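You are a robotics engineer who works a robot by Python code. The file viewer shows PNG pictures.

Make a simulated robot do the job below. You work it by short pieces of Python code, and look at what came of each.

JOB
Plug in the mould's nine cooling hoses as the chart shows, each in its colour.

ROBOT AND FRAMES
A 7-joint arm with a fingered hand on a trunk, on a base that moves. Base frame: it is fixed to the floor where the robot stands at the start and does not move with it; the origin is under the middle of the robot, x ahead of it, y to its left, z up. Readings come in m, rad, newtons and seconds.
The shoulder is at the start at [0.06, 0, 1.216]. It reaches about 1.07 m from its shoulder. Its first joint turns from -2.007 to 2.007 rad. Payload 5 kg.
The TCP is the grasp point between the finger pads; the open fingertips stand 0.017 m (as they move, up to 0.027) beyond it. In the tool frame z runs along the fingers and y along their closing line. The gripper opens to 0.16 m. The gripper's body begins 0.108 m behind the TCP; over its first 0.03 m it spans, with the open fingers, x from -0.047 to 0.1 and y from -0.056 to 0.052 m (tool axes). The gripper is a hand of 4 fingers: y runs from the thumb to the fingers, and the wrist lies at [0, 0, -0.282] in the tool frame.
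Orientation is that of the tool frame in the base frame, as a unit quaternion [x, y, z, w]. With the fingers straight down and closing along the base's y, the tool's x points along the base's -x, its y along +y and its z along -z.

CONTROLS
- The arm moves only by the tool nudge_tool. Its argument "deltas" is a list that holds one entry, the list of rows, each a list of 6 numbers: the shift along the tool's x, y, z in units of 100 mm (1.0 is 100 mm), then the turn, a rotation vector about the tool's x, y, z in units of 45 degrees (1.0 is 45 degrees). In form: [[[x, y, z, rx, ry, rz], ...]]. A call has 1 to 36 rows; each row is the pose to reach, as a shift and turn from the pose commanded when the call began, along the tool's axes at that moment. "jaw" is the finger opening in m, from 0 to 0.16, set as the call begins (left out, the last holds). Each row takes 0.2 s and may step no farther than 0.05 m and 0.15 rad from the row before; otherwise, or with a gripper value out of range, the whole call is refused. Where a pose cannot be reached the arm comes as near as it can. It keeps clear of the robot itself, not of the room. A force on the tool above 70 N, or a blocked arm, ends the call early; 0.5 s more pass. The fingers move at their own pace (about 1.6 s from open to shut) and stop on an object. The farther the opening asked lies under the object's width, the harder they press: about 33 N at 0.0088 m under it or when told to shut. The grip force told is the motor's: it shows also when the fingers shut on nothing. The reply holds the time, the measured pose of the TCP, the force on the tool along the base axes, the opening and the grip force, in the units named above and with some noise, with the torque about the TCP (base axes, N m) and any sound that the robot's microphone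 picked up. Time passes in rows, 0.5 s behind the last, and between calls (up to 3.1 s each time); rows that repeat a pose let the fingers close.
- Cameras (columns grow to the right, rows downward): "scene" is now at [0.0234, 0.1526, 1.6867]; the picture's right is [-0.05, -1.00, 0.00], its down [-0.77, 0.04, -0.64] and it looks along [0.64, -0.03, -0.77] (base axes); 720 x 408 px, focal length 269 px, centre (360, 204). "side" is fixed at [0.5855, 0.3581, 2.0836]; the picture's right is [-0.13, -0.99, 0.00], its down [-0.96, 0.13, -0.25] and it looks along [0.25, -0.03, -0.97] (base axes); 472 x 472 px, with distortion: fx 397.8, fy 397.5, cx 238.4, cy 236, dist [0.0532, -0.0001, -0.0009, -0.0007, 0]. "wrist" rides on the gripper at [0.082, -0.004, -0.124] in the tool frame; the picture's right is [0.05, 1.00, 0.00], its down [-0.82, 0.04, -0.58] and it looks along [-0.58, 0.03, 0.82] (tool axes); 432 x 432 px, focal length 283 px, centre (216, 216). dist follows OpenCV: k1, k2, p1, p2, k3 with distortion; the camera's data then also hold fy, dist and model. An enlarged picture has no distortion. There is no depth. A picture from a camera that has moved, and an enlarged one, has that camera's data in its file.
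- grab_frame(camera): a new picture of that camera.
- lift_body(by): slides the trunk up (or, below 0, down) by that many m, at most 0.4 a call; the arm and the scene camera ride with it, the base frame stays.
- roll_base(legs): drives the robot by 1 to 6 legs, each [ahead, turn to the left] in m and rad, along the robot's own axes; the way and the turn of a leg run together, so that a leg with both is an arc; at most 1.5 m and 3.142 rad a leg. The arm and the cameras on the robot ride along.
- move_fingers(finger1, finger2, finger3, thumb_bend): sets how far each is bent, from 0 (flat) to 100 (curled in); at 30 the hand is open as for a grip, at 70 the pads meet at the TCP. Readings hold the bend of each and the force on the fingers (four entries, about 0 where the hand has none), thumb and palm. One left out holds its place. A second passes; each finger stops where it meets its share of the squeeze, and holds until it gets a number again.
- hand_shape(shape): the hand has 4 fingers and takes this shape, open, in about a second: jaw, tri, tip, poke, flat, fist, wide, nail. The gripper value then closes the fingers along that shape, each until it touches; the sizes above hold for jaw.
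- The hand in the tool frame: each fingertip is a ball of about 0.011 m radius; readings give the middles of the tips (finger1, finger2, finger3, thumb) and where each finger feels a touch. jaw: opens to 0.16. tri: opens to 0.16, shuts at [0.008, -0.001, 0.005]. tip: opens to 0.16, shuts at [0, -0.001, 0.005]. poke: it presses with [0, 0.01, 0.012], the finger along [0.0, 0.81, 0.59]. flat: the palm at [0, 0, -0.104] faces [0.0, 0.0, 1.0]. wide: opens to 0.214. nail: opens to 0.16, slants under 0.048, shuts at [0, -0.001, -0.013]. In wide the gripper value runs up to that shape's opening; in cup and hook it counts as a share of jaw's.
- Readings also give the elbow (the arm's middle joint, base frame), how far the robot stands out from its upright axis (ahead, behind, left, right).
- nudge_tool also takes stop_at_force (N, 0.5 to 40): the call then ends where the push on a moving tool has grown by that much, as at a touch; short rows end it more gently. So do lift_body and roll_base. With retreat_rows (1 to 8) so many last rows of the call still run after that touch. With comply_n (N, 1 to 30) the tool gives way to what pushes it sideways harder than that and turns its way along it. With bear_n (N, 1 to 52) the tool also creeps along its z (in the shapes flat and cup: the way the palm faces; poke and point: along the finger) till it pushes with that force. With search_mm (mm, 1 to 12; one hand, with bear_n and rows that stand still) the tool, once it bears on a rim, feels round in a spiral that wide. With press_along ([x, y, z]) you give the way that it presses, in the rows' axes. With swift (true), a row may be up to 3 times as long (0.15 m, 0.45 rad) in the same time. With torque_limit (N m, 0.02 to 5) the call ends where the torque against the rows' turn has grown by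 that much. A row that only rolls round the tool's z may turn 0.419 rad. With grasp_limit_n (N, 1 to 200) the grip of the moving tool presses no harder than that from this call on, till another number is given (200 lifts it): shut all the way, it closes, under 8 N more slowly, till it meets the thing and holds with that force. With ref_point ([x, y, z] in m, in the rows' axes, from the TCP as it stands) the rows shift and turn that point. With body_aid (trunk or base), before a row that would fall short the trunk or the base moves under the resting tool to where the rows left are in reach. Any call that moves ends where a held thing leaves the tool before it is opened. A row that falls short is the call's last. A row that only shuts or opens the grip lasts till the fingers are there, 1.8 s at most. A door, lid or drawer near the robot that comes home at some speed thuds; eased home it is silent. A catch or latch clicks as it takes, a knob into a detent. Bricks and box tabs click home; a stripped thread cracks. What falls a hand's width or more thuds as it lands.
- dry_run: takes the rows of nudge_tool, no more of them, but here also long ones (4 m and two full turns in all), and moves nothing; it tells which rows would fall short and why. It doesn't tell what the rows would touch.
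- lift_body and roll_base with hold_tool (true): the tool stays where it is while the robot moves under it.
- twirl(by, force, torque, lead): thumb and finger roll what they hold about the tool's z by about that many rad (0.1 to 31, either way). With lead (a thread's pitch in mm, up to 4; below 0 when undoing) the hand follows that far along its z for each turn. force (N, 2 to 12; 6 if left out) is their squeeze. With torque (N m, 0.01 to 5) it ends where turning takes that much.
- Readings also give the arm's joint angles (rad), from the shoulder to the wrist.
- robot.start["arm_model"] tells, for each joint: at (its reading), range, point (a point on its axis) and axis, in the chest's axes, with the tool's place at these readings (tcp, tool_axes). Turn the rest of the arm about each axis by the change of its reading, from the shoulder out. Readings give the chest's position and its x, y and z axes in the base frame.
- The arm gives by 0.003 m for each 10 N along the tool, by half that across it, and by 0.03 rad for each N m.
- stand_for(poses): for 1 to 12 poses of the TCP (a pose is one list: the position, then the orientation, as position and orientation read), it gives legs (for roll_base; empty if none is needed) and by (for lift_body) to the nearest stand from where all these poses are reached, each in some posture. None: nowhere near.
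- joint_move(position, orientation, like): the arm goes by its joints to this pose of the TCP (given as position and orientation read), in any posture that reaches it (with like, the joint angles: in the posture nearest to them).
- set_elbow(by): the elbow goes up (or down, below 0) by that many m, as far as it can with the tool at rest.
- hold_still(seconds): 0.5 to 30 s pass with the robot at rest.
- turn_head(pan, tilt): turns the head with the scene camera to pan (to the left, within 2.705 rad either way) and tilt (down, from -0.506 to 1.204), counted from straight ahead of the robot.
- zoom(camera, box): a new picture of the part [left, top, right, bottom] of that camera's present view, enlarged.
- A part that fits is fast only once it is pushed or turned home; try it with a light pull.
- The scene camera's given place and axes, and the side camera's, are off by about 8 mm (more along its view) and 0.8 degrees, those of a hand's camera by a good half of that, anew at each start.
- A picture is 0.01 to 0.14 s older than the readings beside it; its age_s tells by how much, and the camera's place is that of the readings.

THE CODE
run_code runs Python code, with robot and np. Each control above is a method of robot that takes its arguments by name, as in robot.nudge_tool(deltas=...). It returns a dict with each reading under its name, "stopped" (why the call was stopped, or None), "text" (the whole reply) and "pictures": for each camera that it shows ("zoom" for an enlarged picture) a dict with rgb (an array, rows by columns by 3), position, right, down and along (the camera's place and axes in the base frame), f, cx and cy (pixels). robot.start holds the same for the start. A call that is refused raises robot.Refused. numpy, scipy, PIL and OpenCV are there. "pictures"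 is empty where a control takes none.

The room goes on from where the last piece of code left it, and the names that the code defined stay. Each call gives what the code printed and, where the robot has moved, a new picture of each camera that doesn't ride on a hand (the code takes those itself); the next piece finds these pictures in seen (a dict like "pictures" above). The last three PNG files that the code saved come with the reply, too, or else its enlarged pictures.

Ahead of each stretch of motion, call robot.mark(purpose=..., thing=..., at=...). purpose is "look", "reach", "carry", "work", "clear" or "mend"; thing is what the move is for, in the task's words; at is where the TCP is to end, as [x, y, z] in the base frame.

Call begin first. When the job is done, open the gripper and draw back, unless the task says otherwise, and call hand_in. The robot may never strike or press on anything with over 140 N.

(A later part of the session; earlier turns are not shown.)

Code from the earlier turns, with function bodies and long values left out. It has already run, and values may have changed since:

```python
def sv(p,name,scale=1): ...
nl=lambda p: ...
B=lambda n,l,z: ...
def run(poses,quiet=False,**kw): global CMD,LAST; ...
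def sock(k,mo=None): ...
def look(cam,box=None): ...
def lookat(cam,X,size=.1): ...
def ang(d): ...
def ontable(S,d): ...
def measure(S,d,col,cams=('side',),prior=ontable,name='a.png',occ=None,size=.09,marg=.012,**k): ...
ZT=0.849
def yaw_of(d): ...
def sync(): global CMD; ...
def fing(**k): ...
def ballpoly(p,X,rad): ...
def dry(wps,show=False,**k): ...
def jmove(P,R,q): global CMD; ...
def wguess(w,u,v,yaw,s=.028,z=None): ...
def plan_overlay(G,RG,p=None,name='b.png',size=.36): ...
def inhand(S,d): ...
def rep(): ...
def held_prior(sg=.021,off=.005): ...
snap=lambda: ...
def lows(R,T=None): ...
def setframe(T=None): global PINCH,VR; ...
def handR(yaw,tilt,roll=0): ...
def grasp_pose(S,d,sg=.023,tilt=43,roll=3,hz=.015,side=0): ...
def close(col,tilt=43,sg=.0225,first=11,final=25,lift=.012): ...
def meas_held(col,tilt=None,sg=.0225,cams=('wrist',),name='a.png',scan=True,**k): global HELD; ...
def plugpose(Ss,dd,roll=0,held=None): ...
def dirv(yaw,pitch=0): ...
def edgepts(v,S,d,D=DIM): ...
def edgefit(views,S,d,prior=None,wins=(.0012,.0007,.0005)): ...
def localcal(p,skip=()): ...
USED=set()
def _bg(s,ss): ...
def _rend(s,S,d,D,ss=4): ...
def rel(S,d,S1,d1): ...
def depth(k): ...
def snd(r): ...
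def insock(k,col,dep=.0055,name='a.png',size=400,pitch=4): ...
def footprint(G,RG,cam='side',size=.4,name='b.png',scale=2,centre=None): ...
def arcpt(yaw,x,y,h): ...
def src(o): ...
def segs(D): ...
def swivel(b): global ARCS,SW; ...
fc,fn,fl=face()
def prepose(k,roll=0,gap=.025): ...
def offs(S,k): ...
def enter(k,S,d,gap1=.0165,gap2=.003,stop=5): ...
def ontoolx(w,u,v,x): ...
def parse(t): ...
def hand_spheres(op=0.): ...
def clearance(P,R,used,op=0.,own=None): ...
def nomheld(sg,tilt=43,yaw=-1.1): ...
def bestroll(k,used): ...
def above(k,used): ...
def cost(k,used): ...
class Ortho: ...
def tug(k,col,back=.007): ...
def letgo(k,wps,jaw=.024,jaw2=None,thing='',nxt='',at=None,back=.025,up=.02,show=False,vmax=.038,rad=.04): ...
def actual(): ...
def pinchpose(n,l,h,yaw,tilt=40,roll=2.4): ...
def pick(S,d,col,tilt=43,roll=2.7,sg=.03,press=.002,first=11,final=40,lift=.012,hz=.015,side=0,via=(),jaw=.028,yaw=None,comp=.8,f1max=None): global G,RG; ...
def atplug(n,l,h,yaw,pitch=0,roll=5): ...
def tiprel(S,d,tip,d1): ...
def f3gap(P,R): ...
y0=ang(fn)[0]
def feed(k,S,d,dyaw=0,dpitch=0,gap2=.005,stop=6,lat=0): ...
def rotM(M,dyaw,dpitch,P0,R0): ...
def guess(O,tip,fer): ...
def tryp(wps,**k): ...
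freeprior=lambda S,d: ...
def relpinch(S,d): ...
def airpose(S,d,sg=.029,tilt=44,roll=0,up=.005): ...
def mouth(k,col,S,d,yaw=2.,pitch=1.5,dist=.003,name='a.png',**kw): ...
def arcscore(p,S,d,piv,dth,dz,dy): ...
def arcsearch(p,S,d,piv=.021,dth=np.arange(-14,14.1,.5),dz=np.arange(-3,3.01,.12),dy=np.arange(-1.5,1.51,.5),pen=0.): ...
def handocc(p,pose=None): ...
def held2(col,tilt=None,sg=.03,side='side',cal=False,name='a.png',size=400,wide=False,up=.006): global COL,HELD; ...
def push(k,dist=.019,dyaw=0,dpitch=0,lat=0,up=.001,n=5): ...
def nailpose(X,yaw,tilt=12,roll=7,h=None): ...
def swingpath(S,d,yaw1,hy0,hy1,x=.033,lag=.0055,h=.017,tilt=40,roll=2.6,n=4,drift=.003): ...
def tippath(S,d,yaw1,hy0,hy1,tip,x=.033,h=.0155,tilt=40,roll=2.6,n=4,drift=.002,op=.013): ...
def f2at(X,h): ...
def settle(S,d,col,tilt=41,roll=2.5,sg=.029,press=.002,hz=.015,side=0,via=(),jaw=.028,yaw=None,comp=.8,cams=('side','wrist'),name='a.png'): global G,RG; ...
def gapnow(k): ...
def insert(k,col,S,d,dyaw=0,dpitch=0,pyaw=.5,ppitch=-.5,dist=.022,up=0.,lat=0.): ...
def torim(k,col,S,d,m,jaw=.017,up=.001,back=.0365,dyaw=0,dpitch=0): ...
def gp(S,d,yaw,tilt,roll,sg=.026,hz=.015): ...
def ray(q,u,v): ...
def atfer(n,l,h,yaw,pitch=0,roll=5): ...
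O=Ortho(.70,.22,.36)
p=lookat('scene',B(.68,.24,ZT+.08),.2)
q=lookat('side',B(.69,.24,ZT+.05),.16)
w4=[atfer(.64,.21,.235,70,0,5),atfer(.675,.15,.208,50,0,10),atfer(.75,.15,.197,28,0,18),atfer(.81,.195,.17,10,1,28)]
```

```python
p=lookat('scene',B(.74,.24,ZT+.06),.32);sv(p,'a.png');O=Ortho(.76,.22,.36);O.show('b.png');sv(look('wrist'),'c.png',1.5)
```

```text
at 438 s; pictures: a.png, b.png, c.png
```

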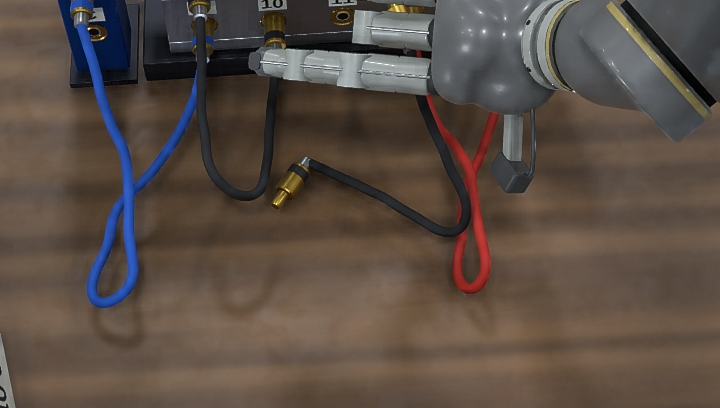

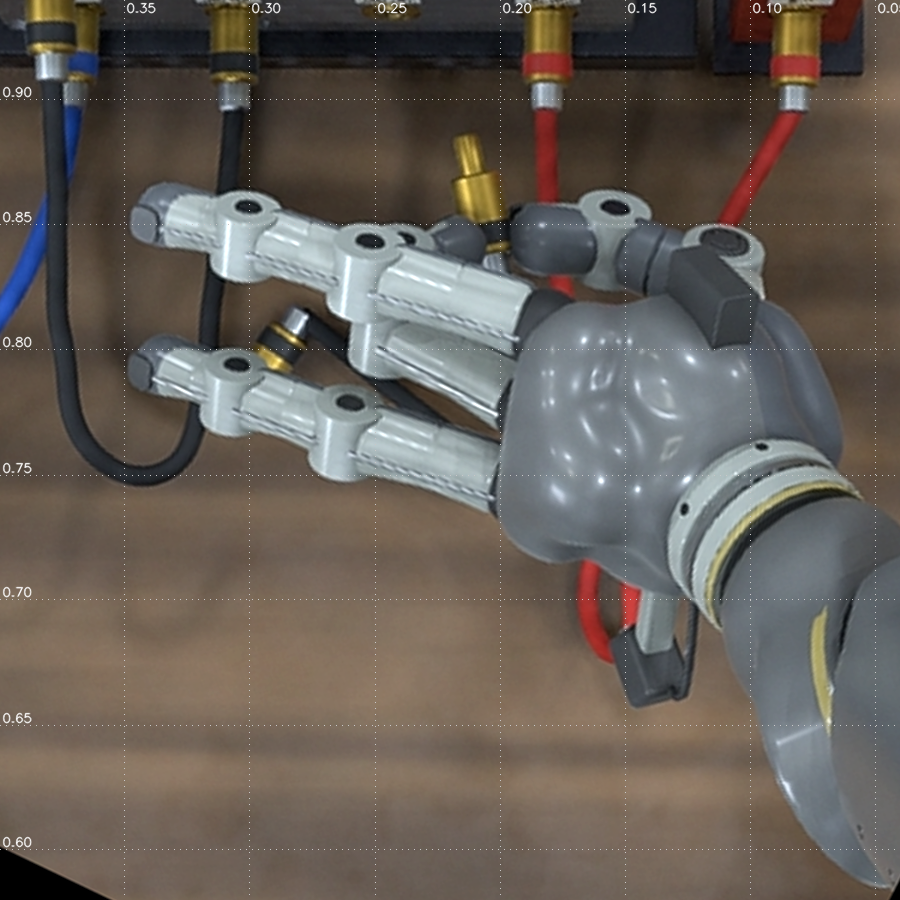

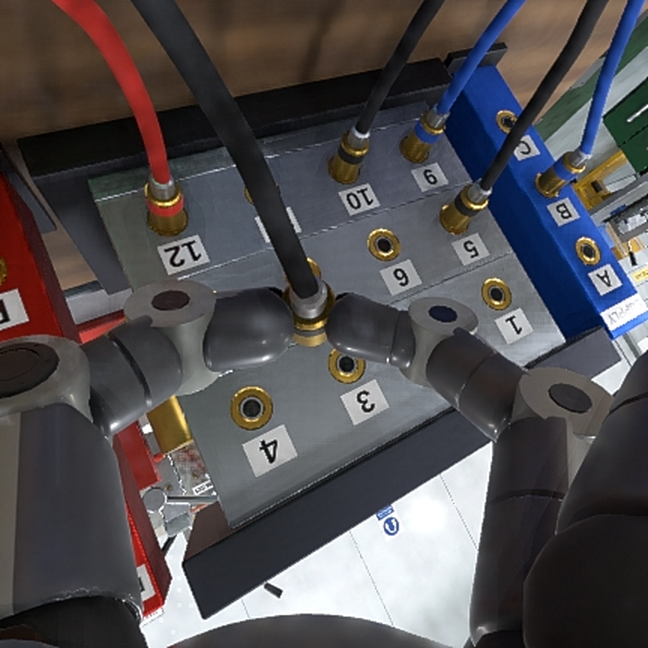

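```python
def clr(k,used,rolls,yaw=1,pitch=1.5,gaps=(.03,.015,0,-.004)):
    for roll in rolls:
        o=[]
        for gap in gaps:
            P,R=plugpose(sock(k)-fn*gap,dirv(y0+yaw,pitch),roll);o+= [(a,b) for a,b in clearance(P,R,used,0,own=k) if 'face' not in b][:4]
        o=sorted(o);seen_=set();o=[(round(float(a)*1e3,1),b) for a,b in o if not (b in seen_ or seen_.add(b))]
        print(k,roll,o[:4])
clr('8',USED,(-20,-10,0,10,20))
clr('11',USED|{'8'},(-1,50,55,60,65),yaw=.2,pitch=2.9)
HT=.261
O=Ortho(.98,.27,.4,h=HT);O.show('a.png')
p=lookat('scene',B(.95,.27,ZT+.22),.36);sv(p,'b.png')
```

```text
8 -20 [(-2.5, 'f1-10'), (26.4, 'f3-10'), (31.5, 'th-mfR'), (33.3, 'f3-5')]
8 -10 [(11.6, 'f1-10'), (27.7, 'th-mfR'), (30.6, 'f3-5'), (44.1, 'f2-12')]
8 0 [(24.9, 'th-mfR'), (32.7, 'f1-10'), (39.5, 'f3-top'), (40.6, 'f3-5')]
8 10 [(23.2, 'th-mfR'), (32.0, 'f3-top'), (41.2, 'f1-5'), (45.3, 'th-12')]
8 20 [(22.2, 'th-mfR'), (22.5, 'f3-top'), (42.2, 'th-12'), (51.9, 'f1-5')]
11 -1 [(0.4, 'f2-10'), (0.7, 'th-12'), (0.9, 'f1-9'), (1.4, 'th-8')]
11 50 [(3.6, 'th-12'), (7.9, 'th-base'), (20.9, 'palm-8'), (22.7, 'th-bench')]
11 55 [(5.7, 'th-base'), (8.1, 'th-12'), (16.8, 'th-bench'), (17.4, 'f3-8')]
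11 60 [(3.8, 'th-base'), (11.0, 'th-bench'), (11.9, 'th-12'), (13.1, 'f3-8')]
11 65 [(2.4, 'th-base'), (5.5, 'th-bench'), (9.0, 'f3-8'), (15.9, 'th-12')]
at 438 s; pictures: a.png, b.png
```

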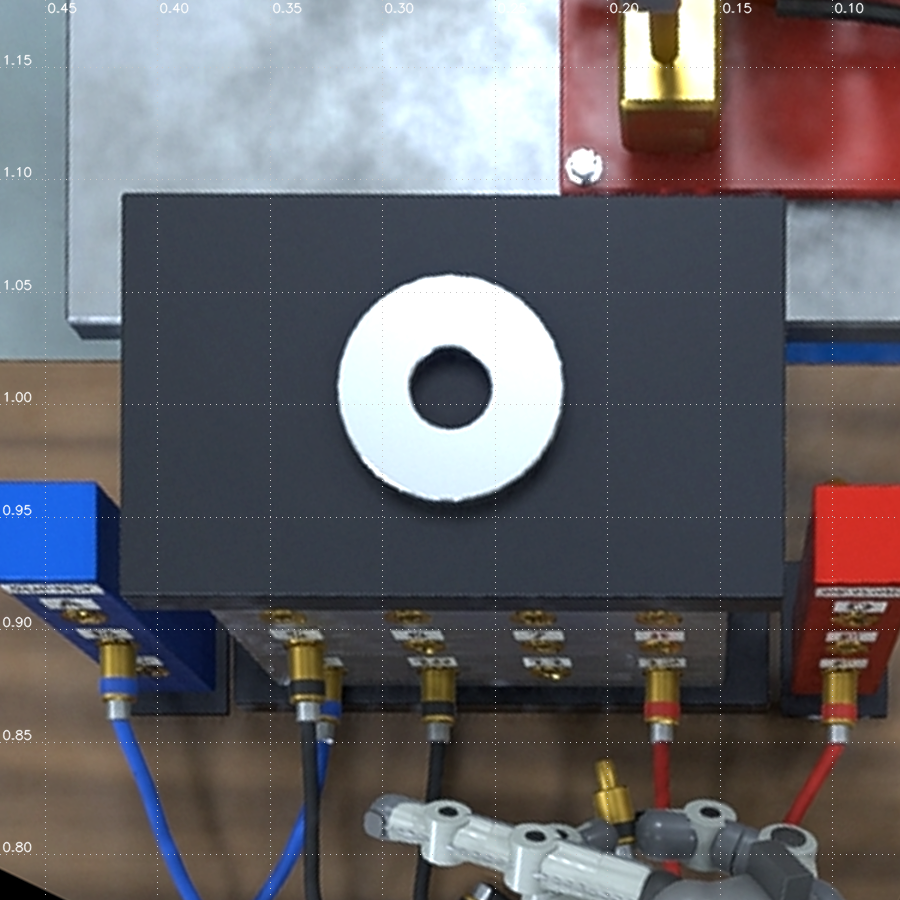

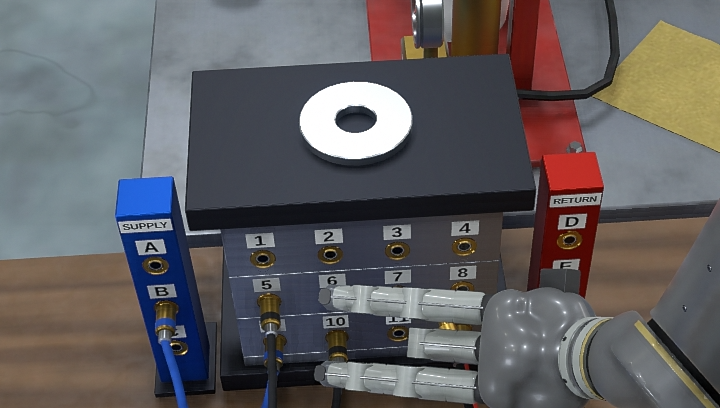

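```python
def tri(r1,r2):
    (a,u),(b,v)=r1,r2;t=np.linalg.lstsq(np.c_[u,-v],b-a,rcond=None)[0];X1,X2=a+u*t[0],b+v*t[1];return (X1+X2)/2,np.linalg.norm(X1-X2)
cs=np.array(O.q['position'])
for (u,v),(a,b) in (((187,210),(121,595)),((533,189),(785,597)),((193,71),(122,195)),((510,55),(784,197))):
    X=O.pt(a,b,h=HT);X,e=tri(ray(p,u,v),(cs,(X-cs)/np.linalg.norm(X-cs)));print(nl(X).round(4),round(X[2]-ZT,4),round(e,4))
```

```text
[0.9153 0.4155 1.1106] 0.2616 0.001
[0.9152 0.1226 1.1094] 0.2604 0.0032
[1.0926 0.4152 1.1116] 0.2626 0.0002
[1.0925 0.1206 1.1093] 0.2603 0.0019
at 438 s; pictures: none, as the robot has not moved
```

```python
clr('8',USED,(55,65,75,85),yaw=0,pitch=3)
wA=[atfer(.815,.20,.36,18,0,15),atfer(.84,.195,.535,20,0,5),atfer(.965,.185,.54,20,0,5)]
wB=[atfer(.96,.185,.51,20,0,5),atfer(.895,.18,.44,18,0,10)]
wC=[atfer(.845,.185,.34,10,0,25),atfer(.83,.185,.26,5,0,45),atfer(.84,.18,.17,2,2,65),plugpose(sock('8')-fn*.03,dirv(y0,3),72)]
ps=tryp(wA+wB+wC,rad=.04,vmax=.035)
```

```text
8 55 [(-10.6, 'f3-top'), (18.3, 'th-F'), (25.0, 'th-12'), (25.4, 'th-mfR')]
8 65 [(-10.3, 'f3-top'), (16.2, 'th-F'), (17.8, 'th-12'), (27.7, 'th-mfR')]
8 75 [(-10.1, 'f3-top'), (10.5, 'th-12'), (15.8, 'th-F'), (30.9, 'th-mfR')]
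8 85 [(-10.2, 'f3-top'), (3.7, 'th-12'), (17.2, 'th-F'), (27.2, 'f3-mfR')]
30 every row is in reach
[[ 0.28  0.89  0.15  2.06 -0.78 -0.77 -0.61  0.  ]
 [ 0.26  0.73  0.15  2.11 -0.9  -0.66 -0.54  0.  ]
 [ 0.26  0.55  0.18  2.13 -1.16 -0.53 -0.37  0.  ]
 [ 0.24  0.39  0.18  2.1  -1.53 -0.46 -0.03  0.  ]
 [ 0.15  0.27  0.11  2.04 -1.89 -0.49  0.36  0.  ]
 [ 0.06  0.2   0.02  1.94 -2.17 -0.56  0.69  0.  ]
 [ 0.02  0.29 -0.01  1.76 -2.28 -0.64  0.84  0.  ]
 [ 0.01  0.45 -0.03  1.51 -2.31 -0.72  0.94  0.  ]
 [ 0.07  0.46  0.03  1.64 -2.22 -0.6   0.76  0.  ]
 [ 0.21  0.44  0.17  1.84 -2.01 -0.49  0.49  0.  ]
 [ 0.41  0.51  0.35  1.98 -1.63 -0.42  0.12  0.  ]
 [ 0.54  0.67  0.43  2.04 -1.26 -0.52 -0.18  0.  ]
 [ 0.64  0.89  0.45  2.01 -1.15 -0.72 -0.2   0.  ]
 [ 0.72  1.19  0.46  1.86 -1.2  -0.91 -0.1   0.  ]
 [ 0.74  1.44  0.48  1.65 -1.26 -1.04  0.03  0.  ]]
at 438 s; pictures: scene, side
```

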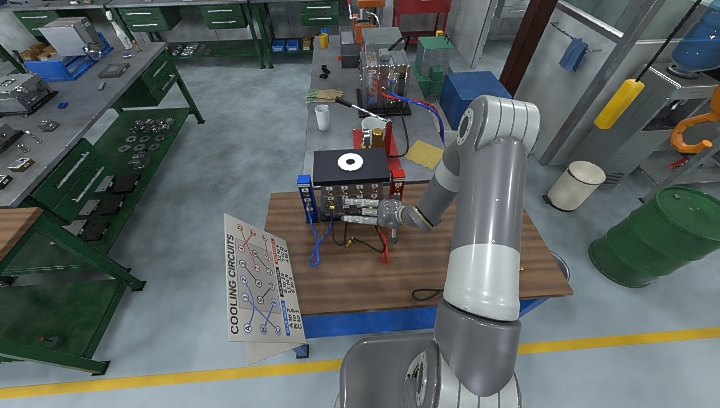

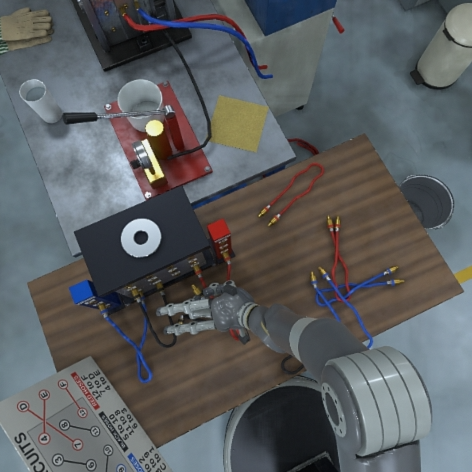

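```python
wA=[atfer(.812,.20,.36,18,0,15),atfer(.83,.195,.555,20,0,5),atfer(.965,.185,.545,20,0,5)]
robot.mark(purpose='carry',thing="black hose plug to port 8, laying its other plug on the mould's top",at=plugpose(sock('8'),dirv(y0,3),72)[0].tolist())
r=run(dry(wA,rad=.05,vmax=.03,acc=.006));rep()
```

```text
t 442.4 nl [0.9829 0.1935 1.3898] err [-0.5945  0.397  -1.6269] F [-0.9  1.  -0.4] T [-0.04  0.   -0.04] gap 0.1257 grip 26.2 q [ 0.    0.47 -0.05  1.47 -2.29 -0.76  0.95]  
 pinch z 1.3996 ff [0.0, 26.1, 0.0, 0.0, 26.6, 0.0] touch [None, [-0.0006, 0.0072, -0.0028], None, [-0.0006, -0.0101, -0.004]] tips [[28.9, 119.0, -10.1], [0.9, 14.0, -11.5], [-30.2, 123.4, -13.7], [-0.6, -18.6, -14.0]]
at 443 s; pictures: scene, side
```

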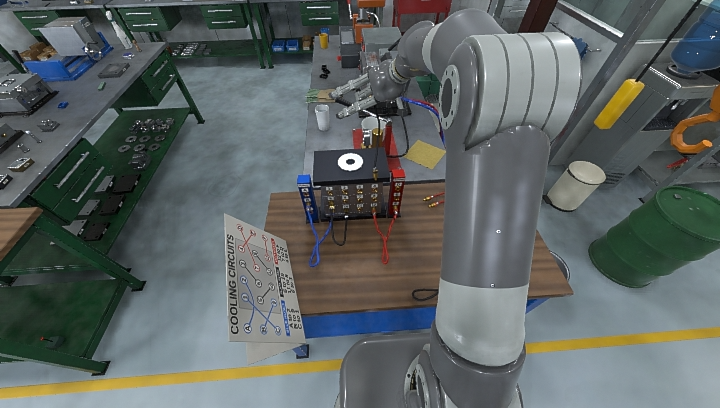

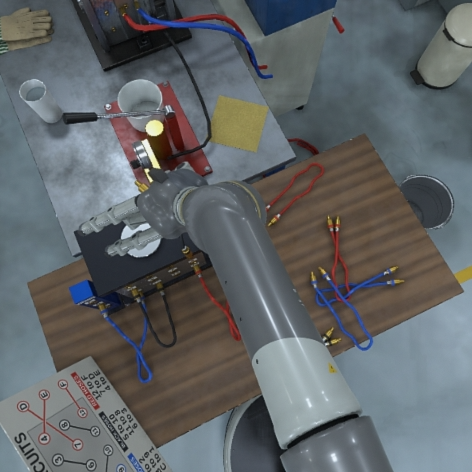

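```python
p=lookat('scene',B(.95,.2,ZT+.38),.42);sv(p,'a.png');O=Ortho(.95,.22,.36,h=HT);O.show('b.png')
```

```text
at 446 s; pictures: a.png, b.png
```

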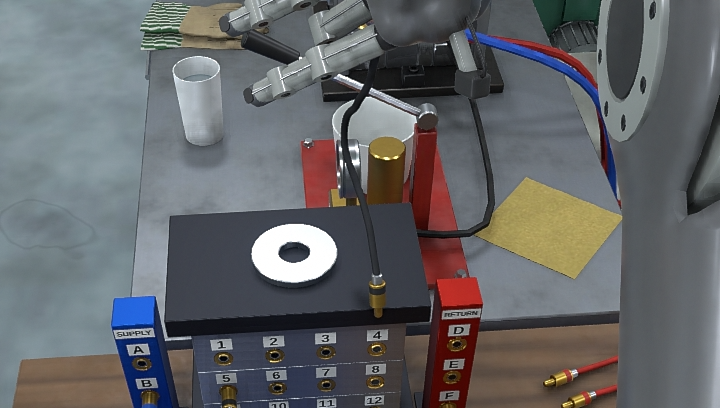

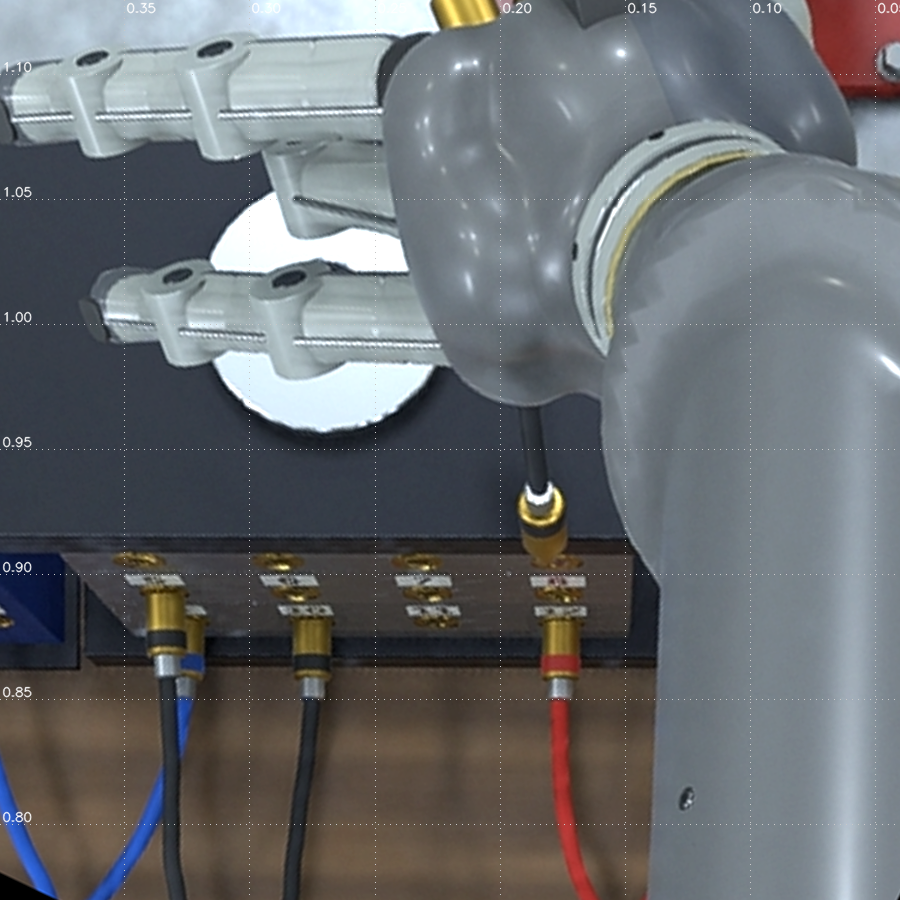

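```python
r=run(dry([atfer(.94,.185,.568,20,0,5),atfer(.975,.18,.568,20,0,5)],rad=.01,vmax=.009,acc=.003))
```

```text
t 447.8 nl [0.9928 0.1899 1.4134] err [-0.7321  1.7719 -1.0269] F [-0.2  0.3 -1.3] T [ 0.05 -0.03 -0.01] gap 0.1257 grip 26.3 q [-0.    0.48 -0.08  1.39 -2.3  -0.83  1.01]
at 448 s; pictures: scene, side
```

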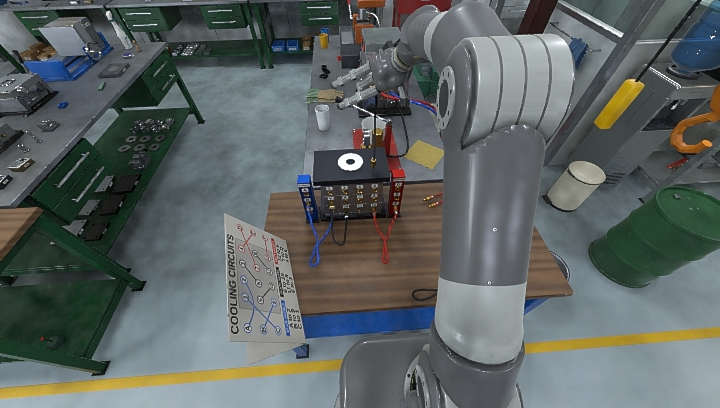

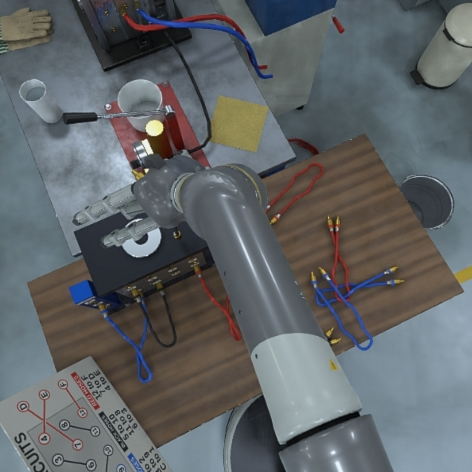

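```python
p=lookat('scene',B(.97,.2,ZT+.4),.42);sv(p,'a.png');O=Ortho(.97,.22,.3,h=HT);O.show('b.png')
```

```text
at 451 s; pictures: a.png, b.png
```

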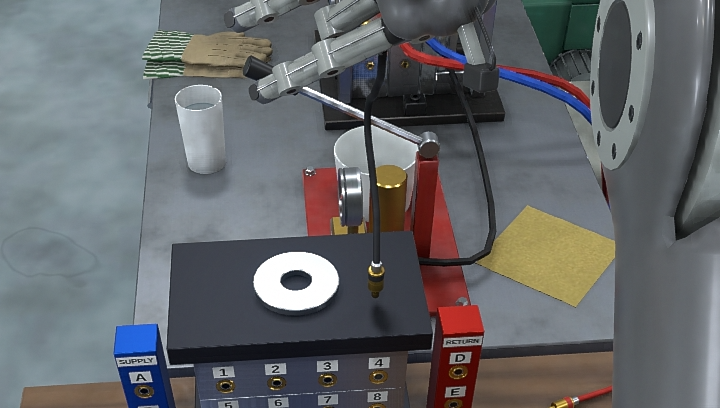

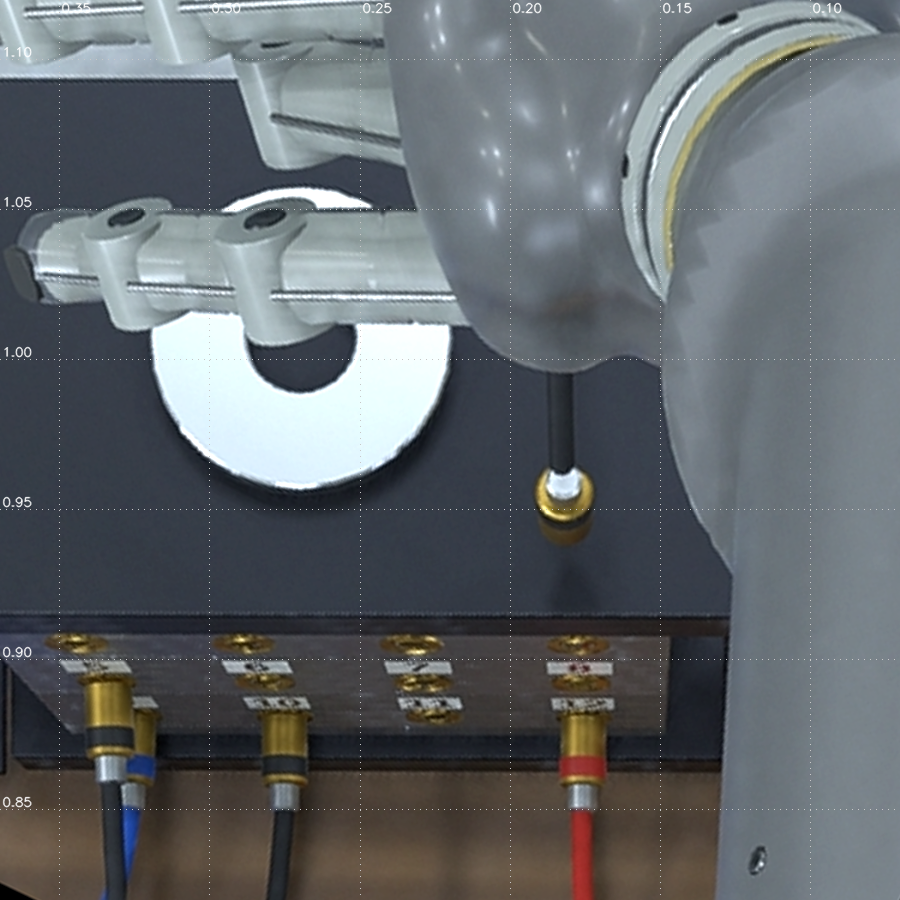

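```python
r=run(dry([atfer(1.035,.188,.566,20,0,5),atfer(1.037,.19,.545,20,0,5),atfer(1.03,.205,.43,20,0,8)],rad=.015,vmax=.012,acc=.003,show=True))
```

```text
18 rows
[[-0.01  0.5  -0.08  1.36 -2.31 -0.84  1.03  0.  ]
 [-0.02  0.59 -0.09  1.21 -2.32 -0.89  1.1   0.  ]
 [-0.03  0.67 -0.09  1.13 -2.32 -0.89  1.11  0.  ]
 [-0.02  0.68 -0.07  1.19 -2.3  -0.82  1.04  0.  ]
 [-0.01  0.7  -0.04  1.24 -2.28 -0.74  0.96  0.  ]
 [ 0.01  0.73 -0.01  1.29 -2.25 -0.68  0.89  0.  ]]
t 456.9 nl [1.0481 0.2158 1.2776] err [-0.3835  2.524   1.1006] F [ 0.   0.4 -0.8] T [ 0.01 -0.03  0.01] gap 0.1257 grip 26.3 q [ 0.04  0.75  0.04  1.31 -2.26 -0.64  0.85]
at 457 s; pictures: scene, side
```

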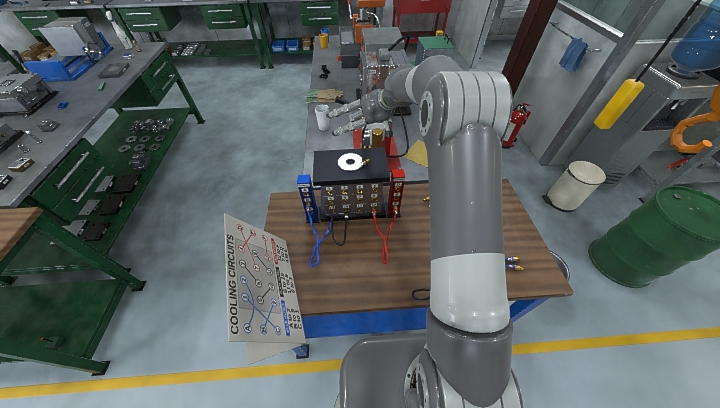

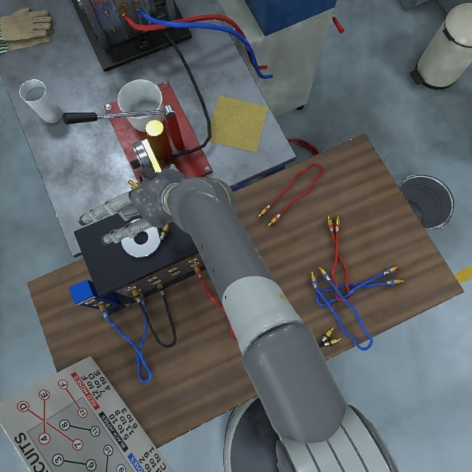

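```python
def topview():
    global O,p
    p=lookat('scene',B(.95,.22,ZT+.28),.3);sv(p,'a.png');O=Ortho(.96,.24,.3,h=HT+.009);O.show('b.png');sv(look('wrist'),'c.png',1.5)
topview()
```

```text
at 457 s; pictures: a.png, b.png, c.png
```

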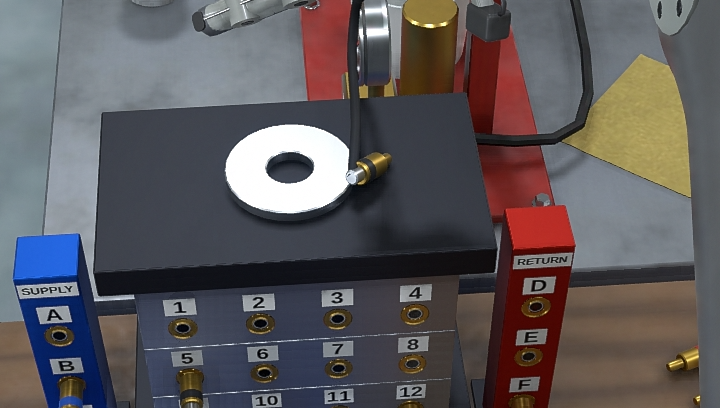

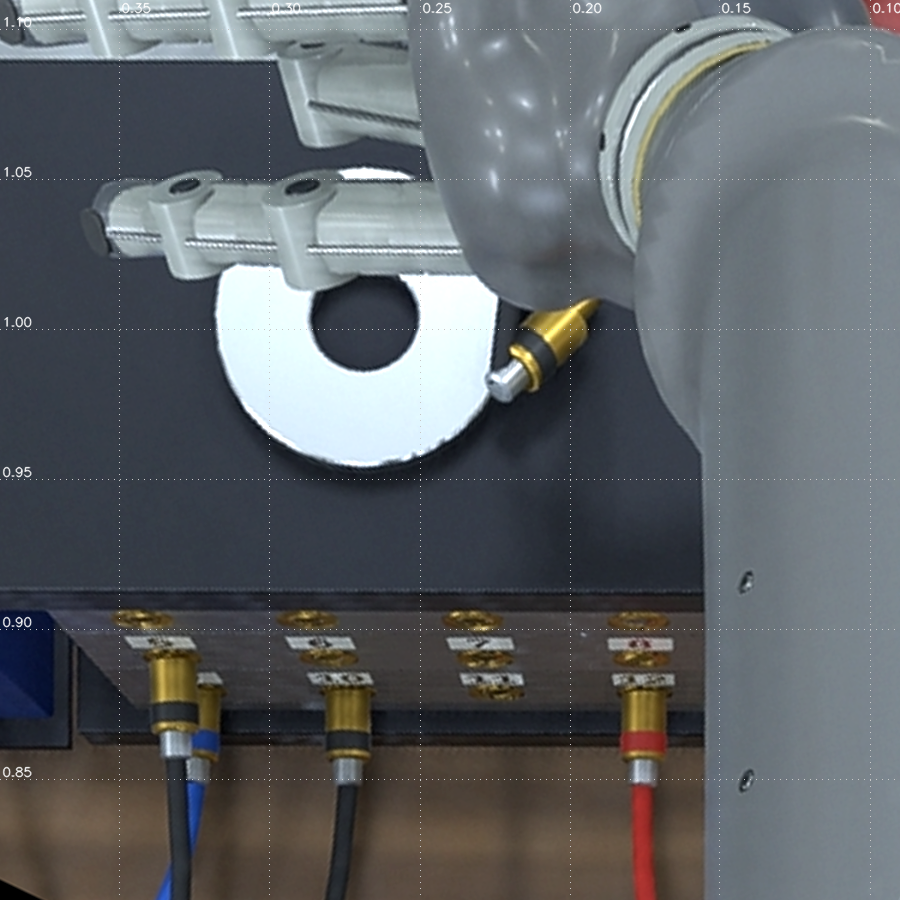

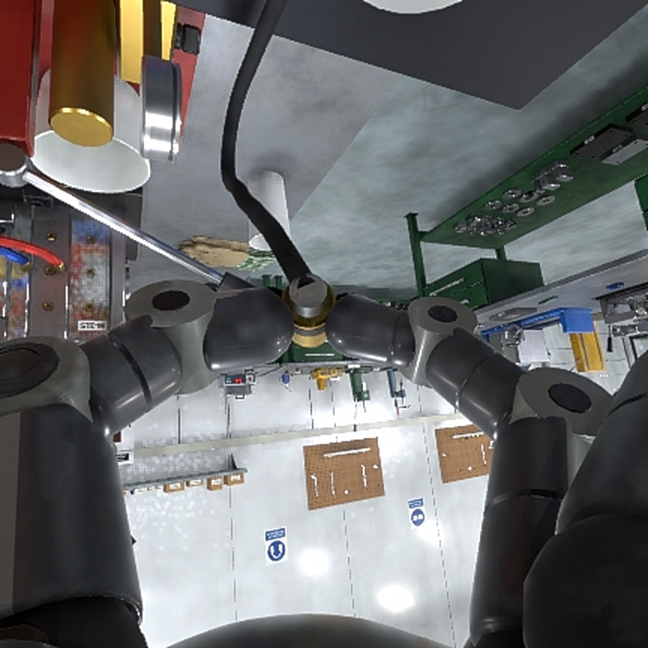

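```python
r=run(dry([atfer(1.005,.265,.405,18,0,12),atfer(.935,.27,.392,14,0,20)],rad=.03,vmax=.012,acc=.003))
```

```text
t 460.1 nl [0.9531 0.2802 1.239 ] err [-0.9768  3.4177  0.1444] F [-0.3  0.1  0.1] T [-0.   -0.04  0.  ] gap 0.1257 grip 26.4 q [ 0.19  0.62  0.31  1.72 -2.   -0.37  0.57]
at 460 s; pictures: scene, side
```

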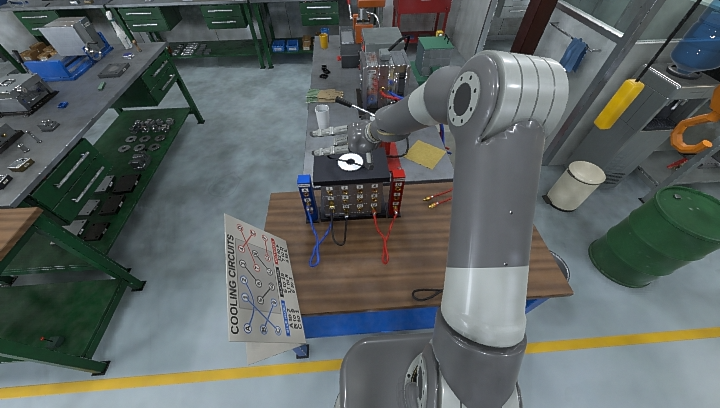

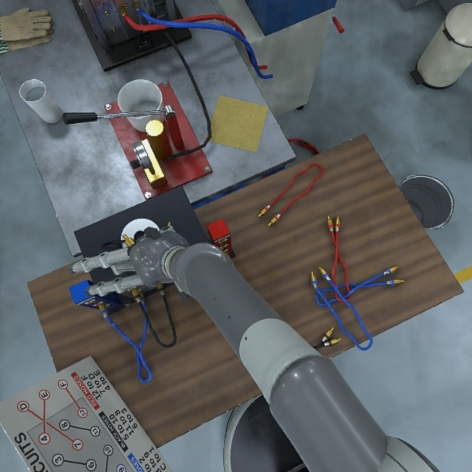

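```python
topview()
```

```text
at 460 s; pictures: a.png, b.png, c.png
```

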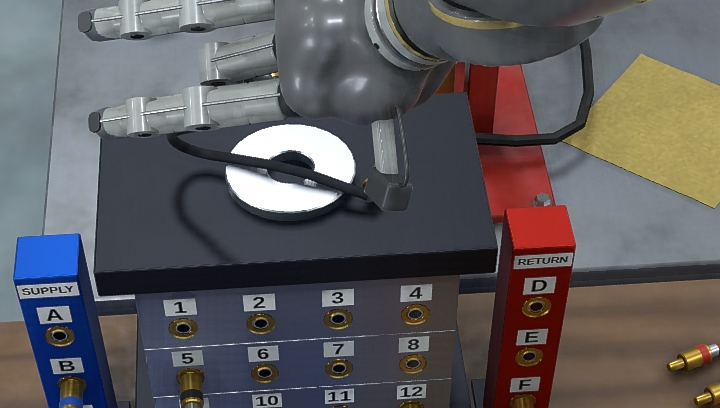

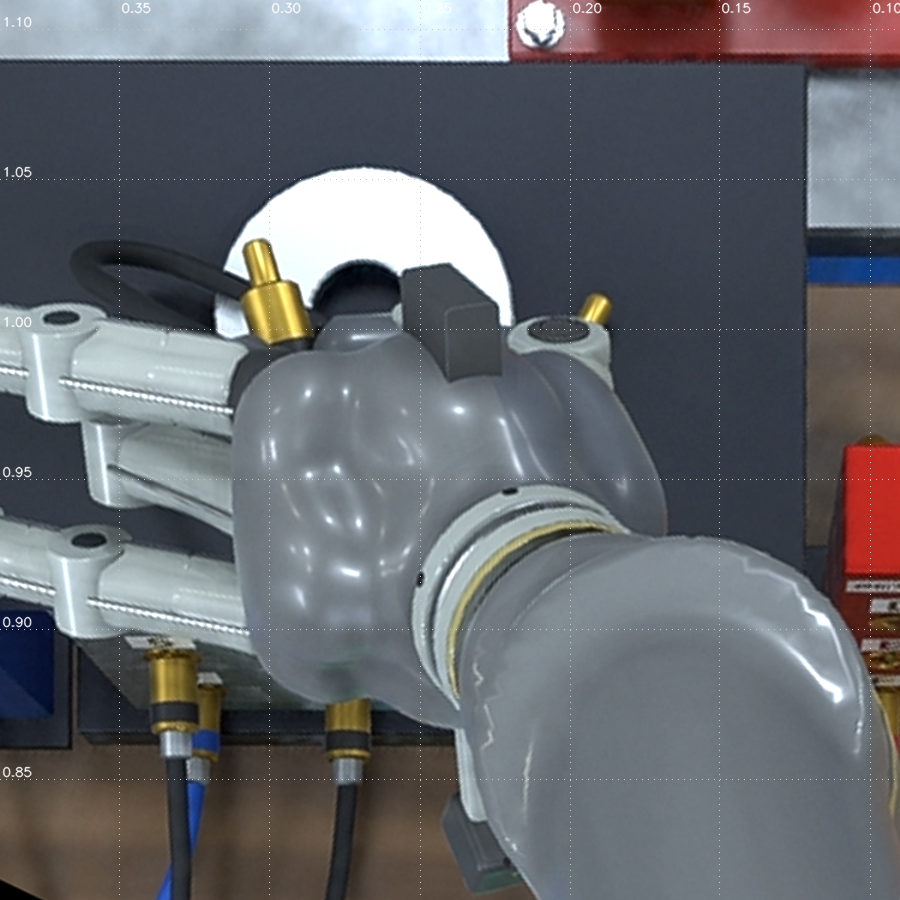

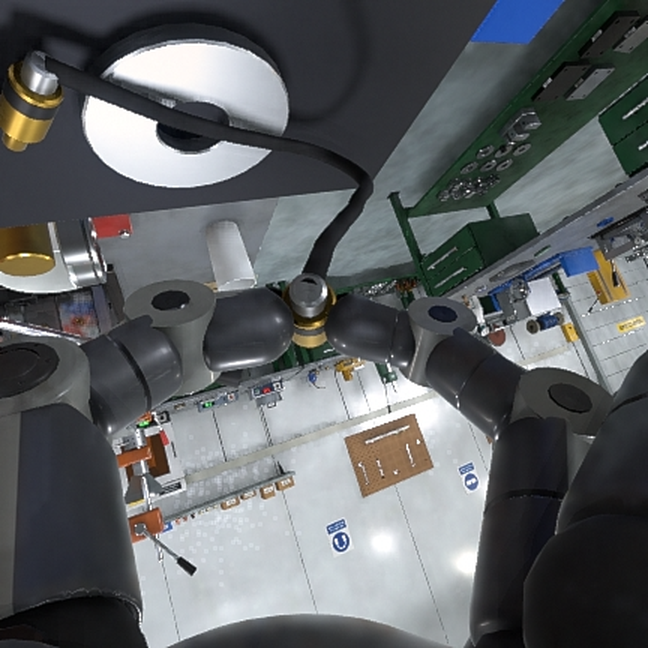

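```python
r=run(dry([atfer(.875,.27,.365,10,0,40),atfer(.83,.255,.295,5,1,58)],rad=.03,vmax=.014,wmax=.1,acc=.004,show=True))
```

```text
12 rows
[[ 0.25  0.63  0.37  1.75 -1.93 -0.35  0.51  0.  ]
 [ 0.5   0.69  0.6   1.87 -1.63 -0.37  0.22  0.  ]
 [ 0.65  0.79  0.7   1.97 -1.33 -0.47 -0.04  0.  ]
 [ 0.73  0.92  0.7   2.03 -1.16 -0.61 -0.17  0.  ]]
t 463.1 nl [0.847  0.2617 1.1425] err [-2.8407  2.0689 -1.356 ] F [ 0.9  0.6 -0.7] T [-0.02  0.01  0.  ] gap 0.1257 grip 27.0 q [ 0.78  1.01  0.73  2.04 -1.15 -0.65 -0.22]
at 463 s; pictures: scene, side
```

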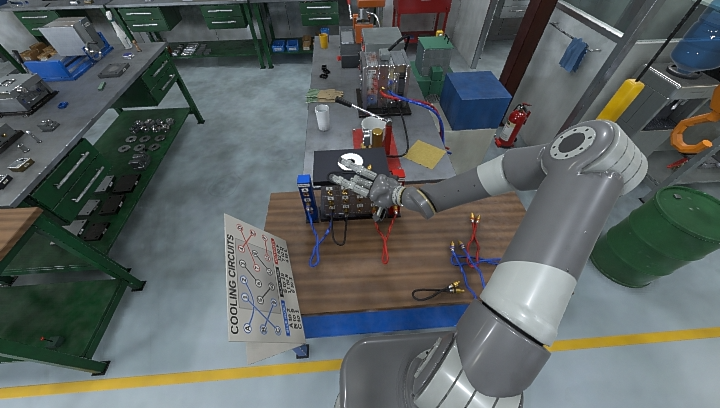

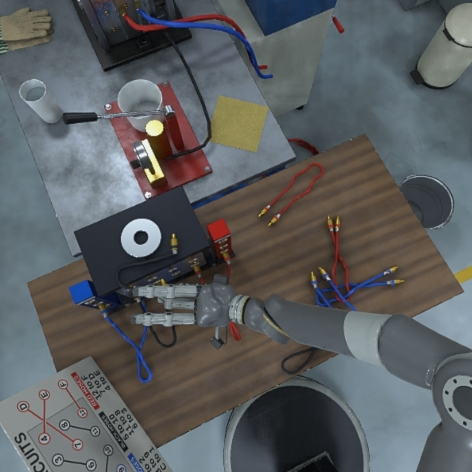

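```python
topview()
```

```text
at 463 s; pictures: a.png, b.png, c.png
```

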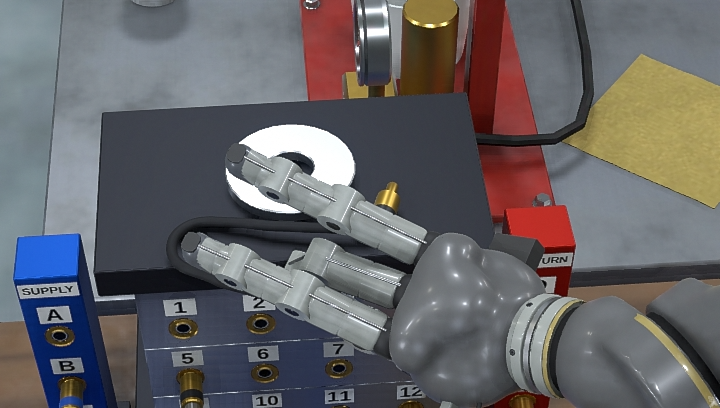

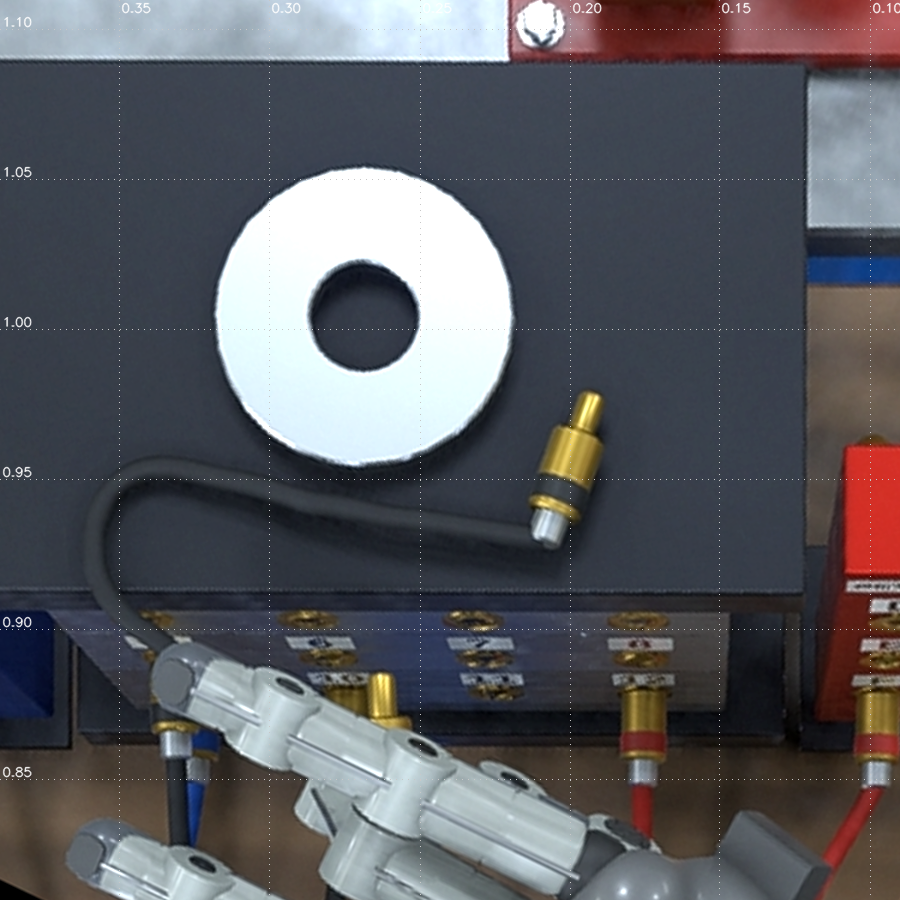

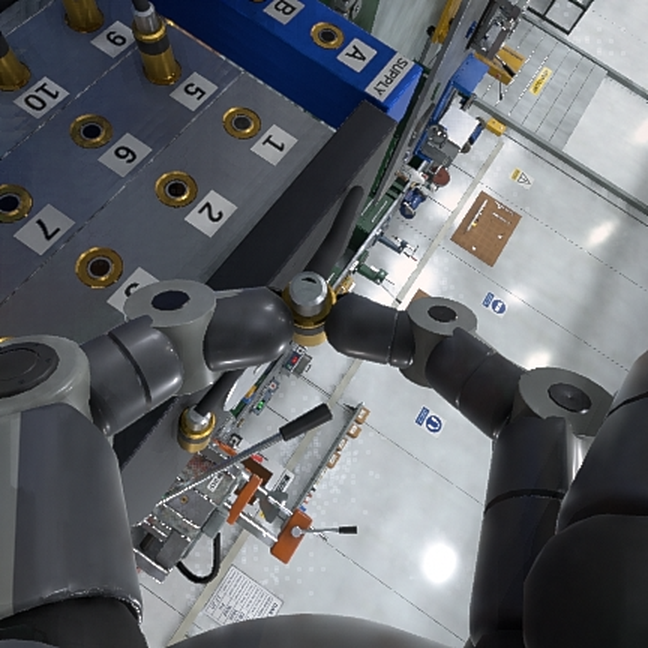

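```python
r=run(dry([atfer(.835,.25,.24,3,2,68),atfer(.845,.235,.185,2,2,72)],rad=.02,vmax=.011,wmax=.1,acc=.003,show=True))
```

```text
11 rows
[[ 0.79  1.04  0.72  2.03 -1.14 -0.67 -0.22  0.  ]
 [ 0.8   1.19  0.7   1.97 -1.18 -0.75 -0.19  0.  ]
 [ 0.81  1.3   0.68  1.89 -1.23 -0.81 -0.15  0.  ]
 [ 0.8   1.39  0.65  1.81 -1.28 -0.86 -0.09  0.  ]]
t 465.8 nl [0.8646 0.2393 1.0334] err [-0.4652  0.7603 -1.5115] F [-0.2  0.6  0.1] T [ 0.02 -0.01 -0.02] gap 0.1257 grip 26.4 q [ 0.8   1.41  0.64  1.78 -1.3  -0.87 -0.06]
at 466 s; pictures: scene, side
```

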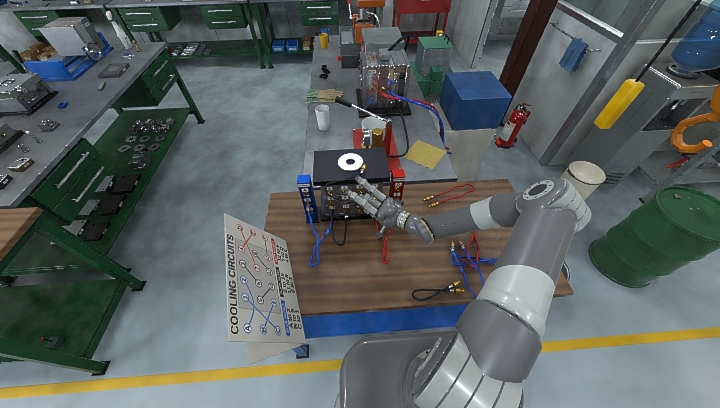

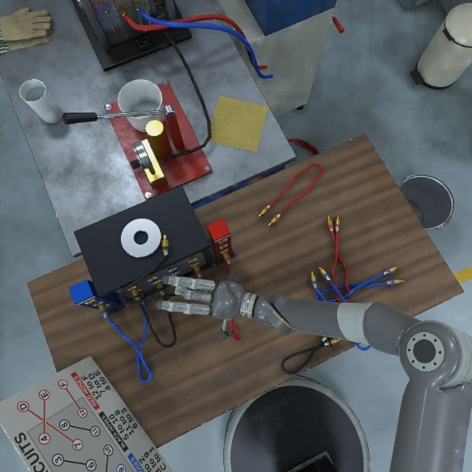

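```python
def topview(n=.93):
    global O,p
    p=lookat('scene',B(.90,.24,ZT+.22),.3);sv(p,'a.png');O=Ortho(n,.24,.26,h=HT+.009);O.show('b.png');sv(look('wrist'),'c.png',1.5)
topview()
```

```text
at 466 s; pictures: a.png, b.png, c.png
```

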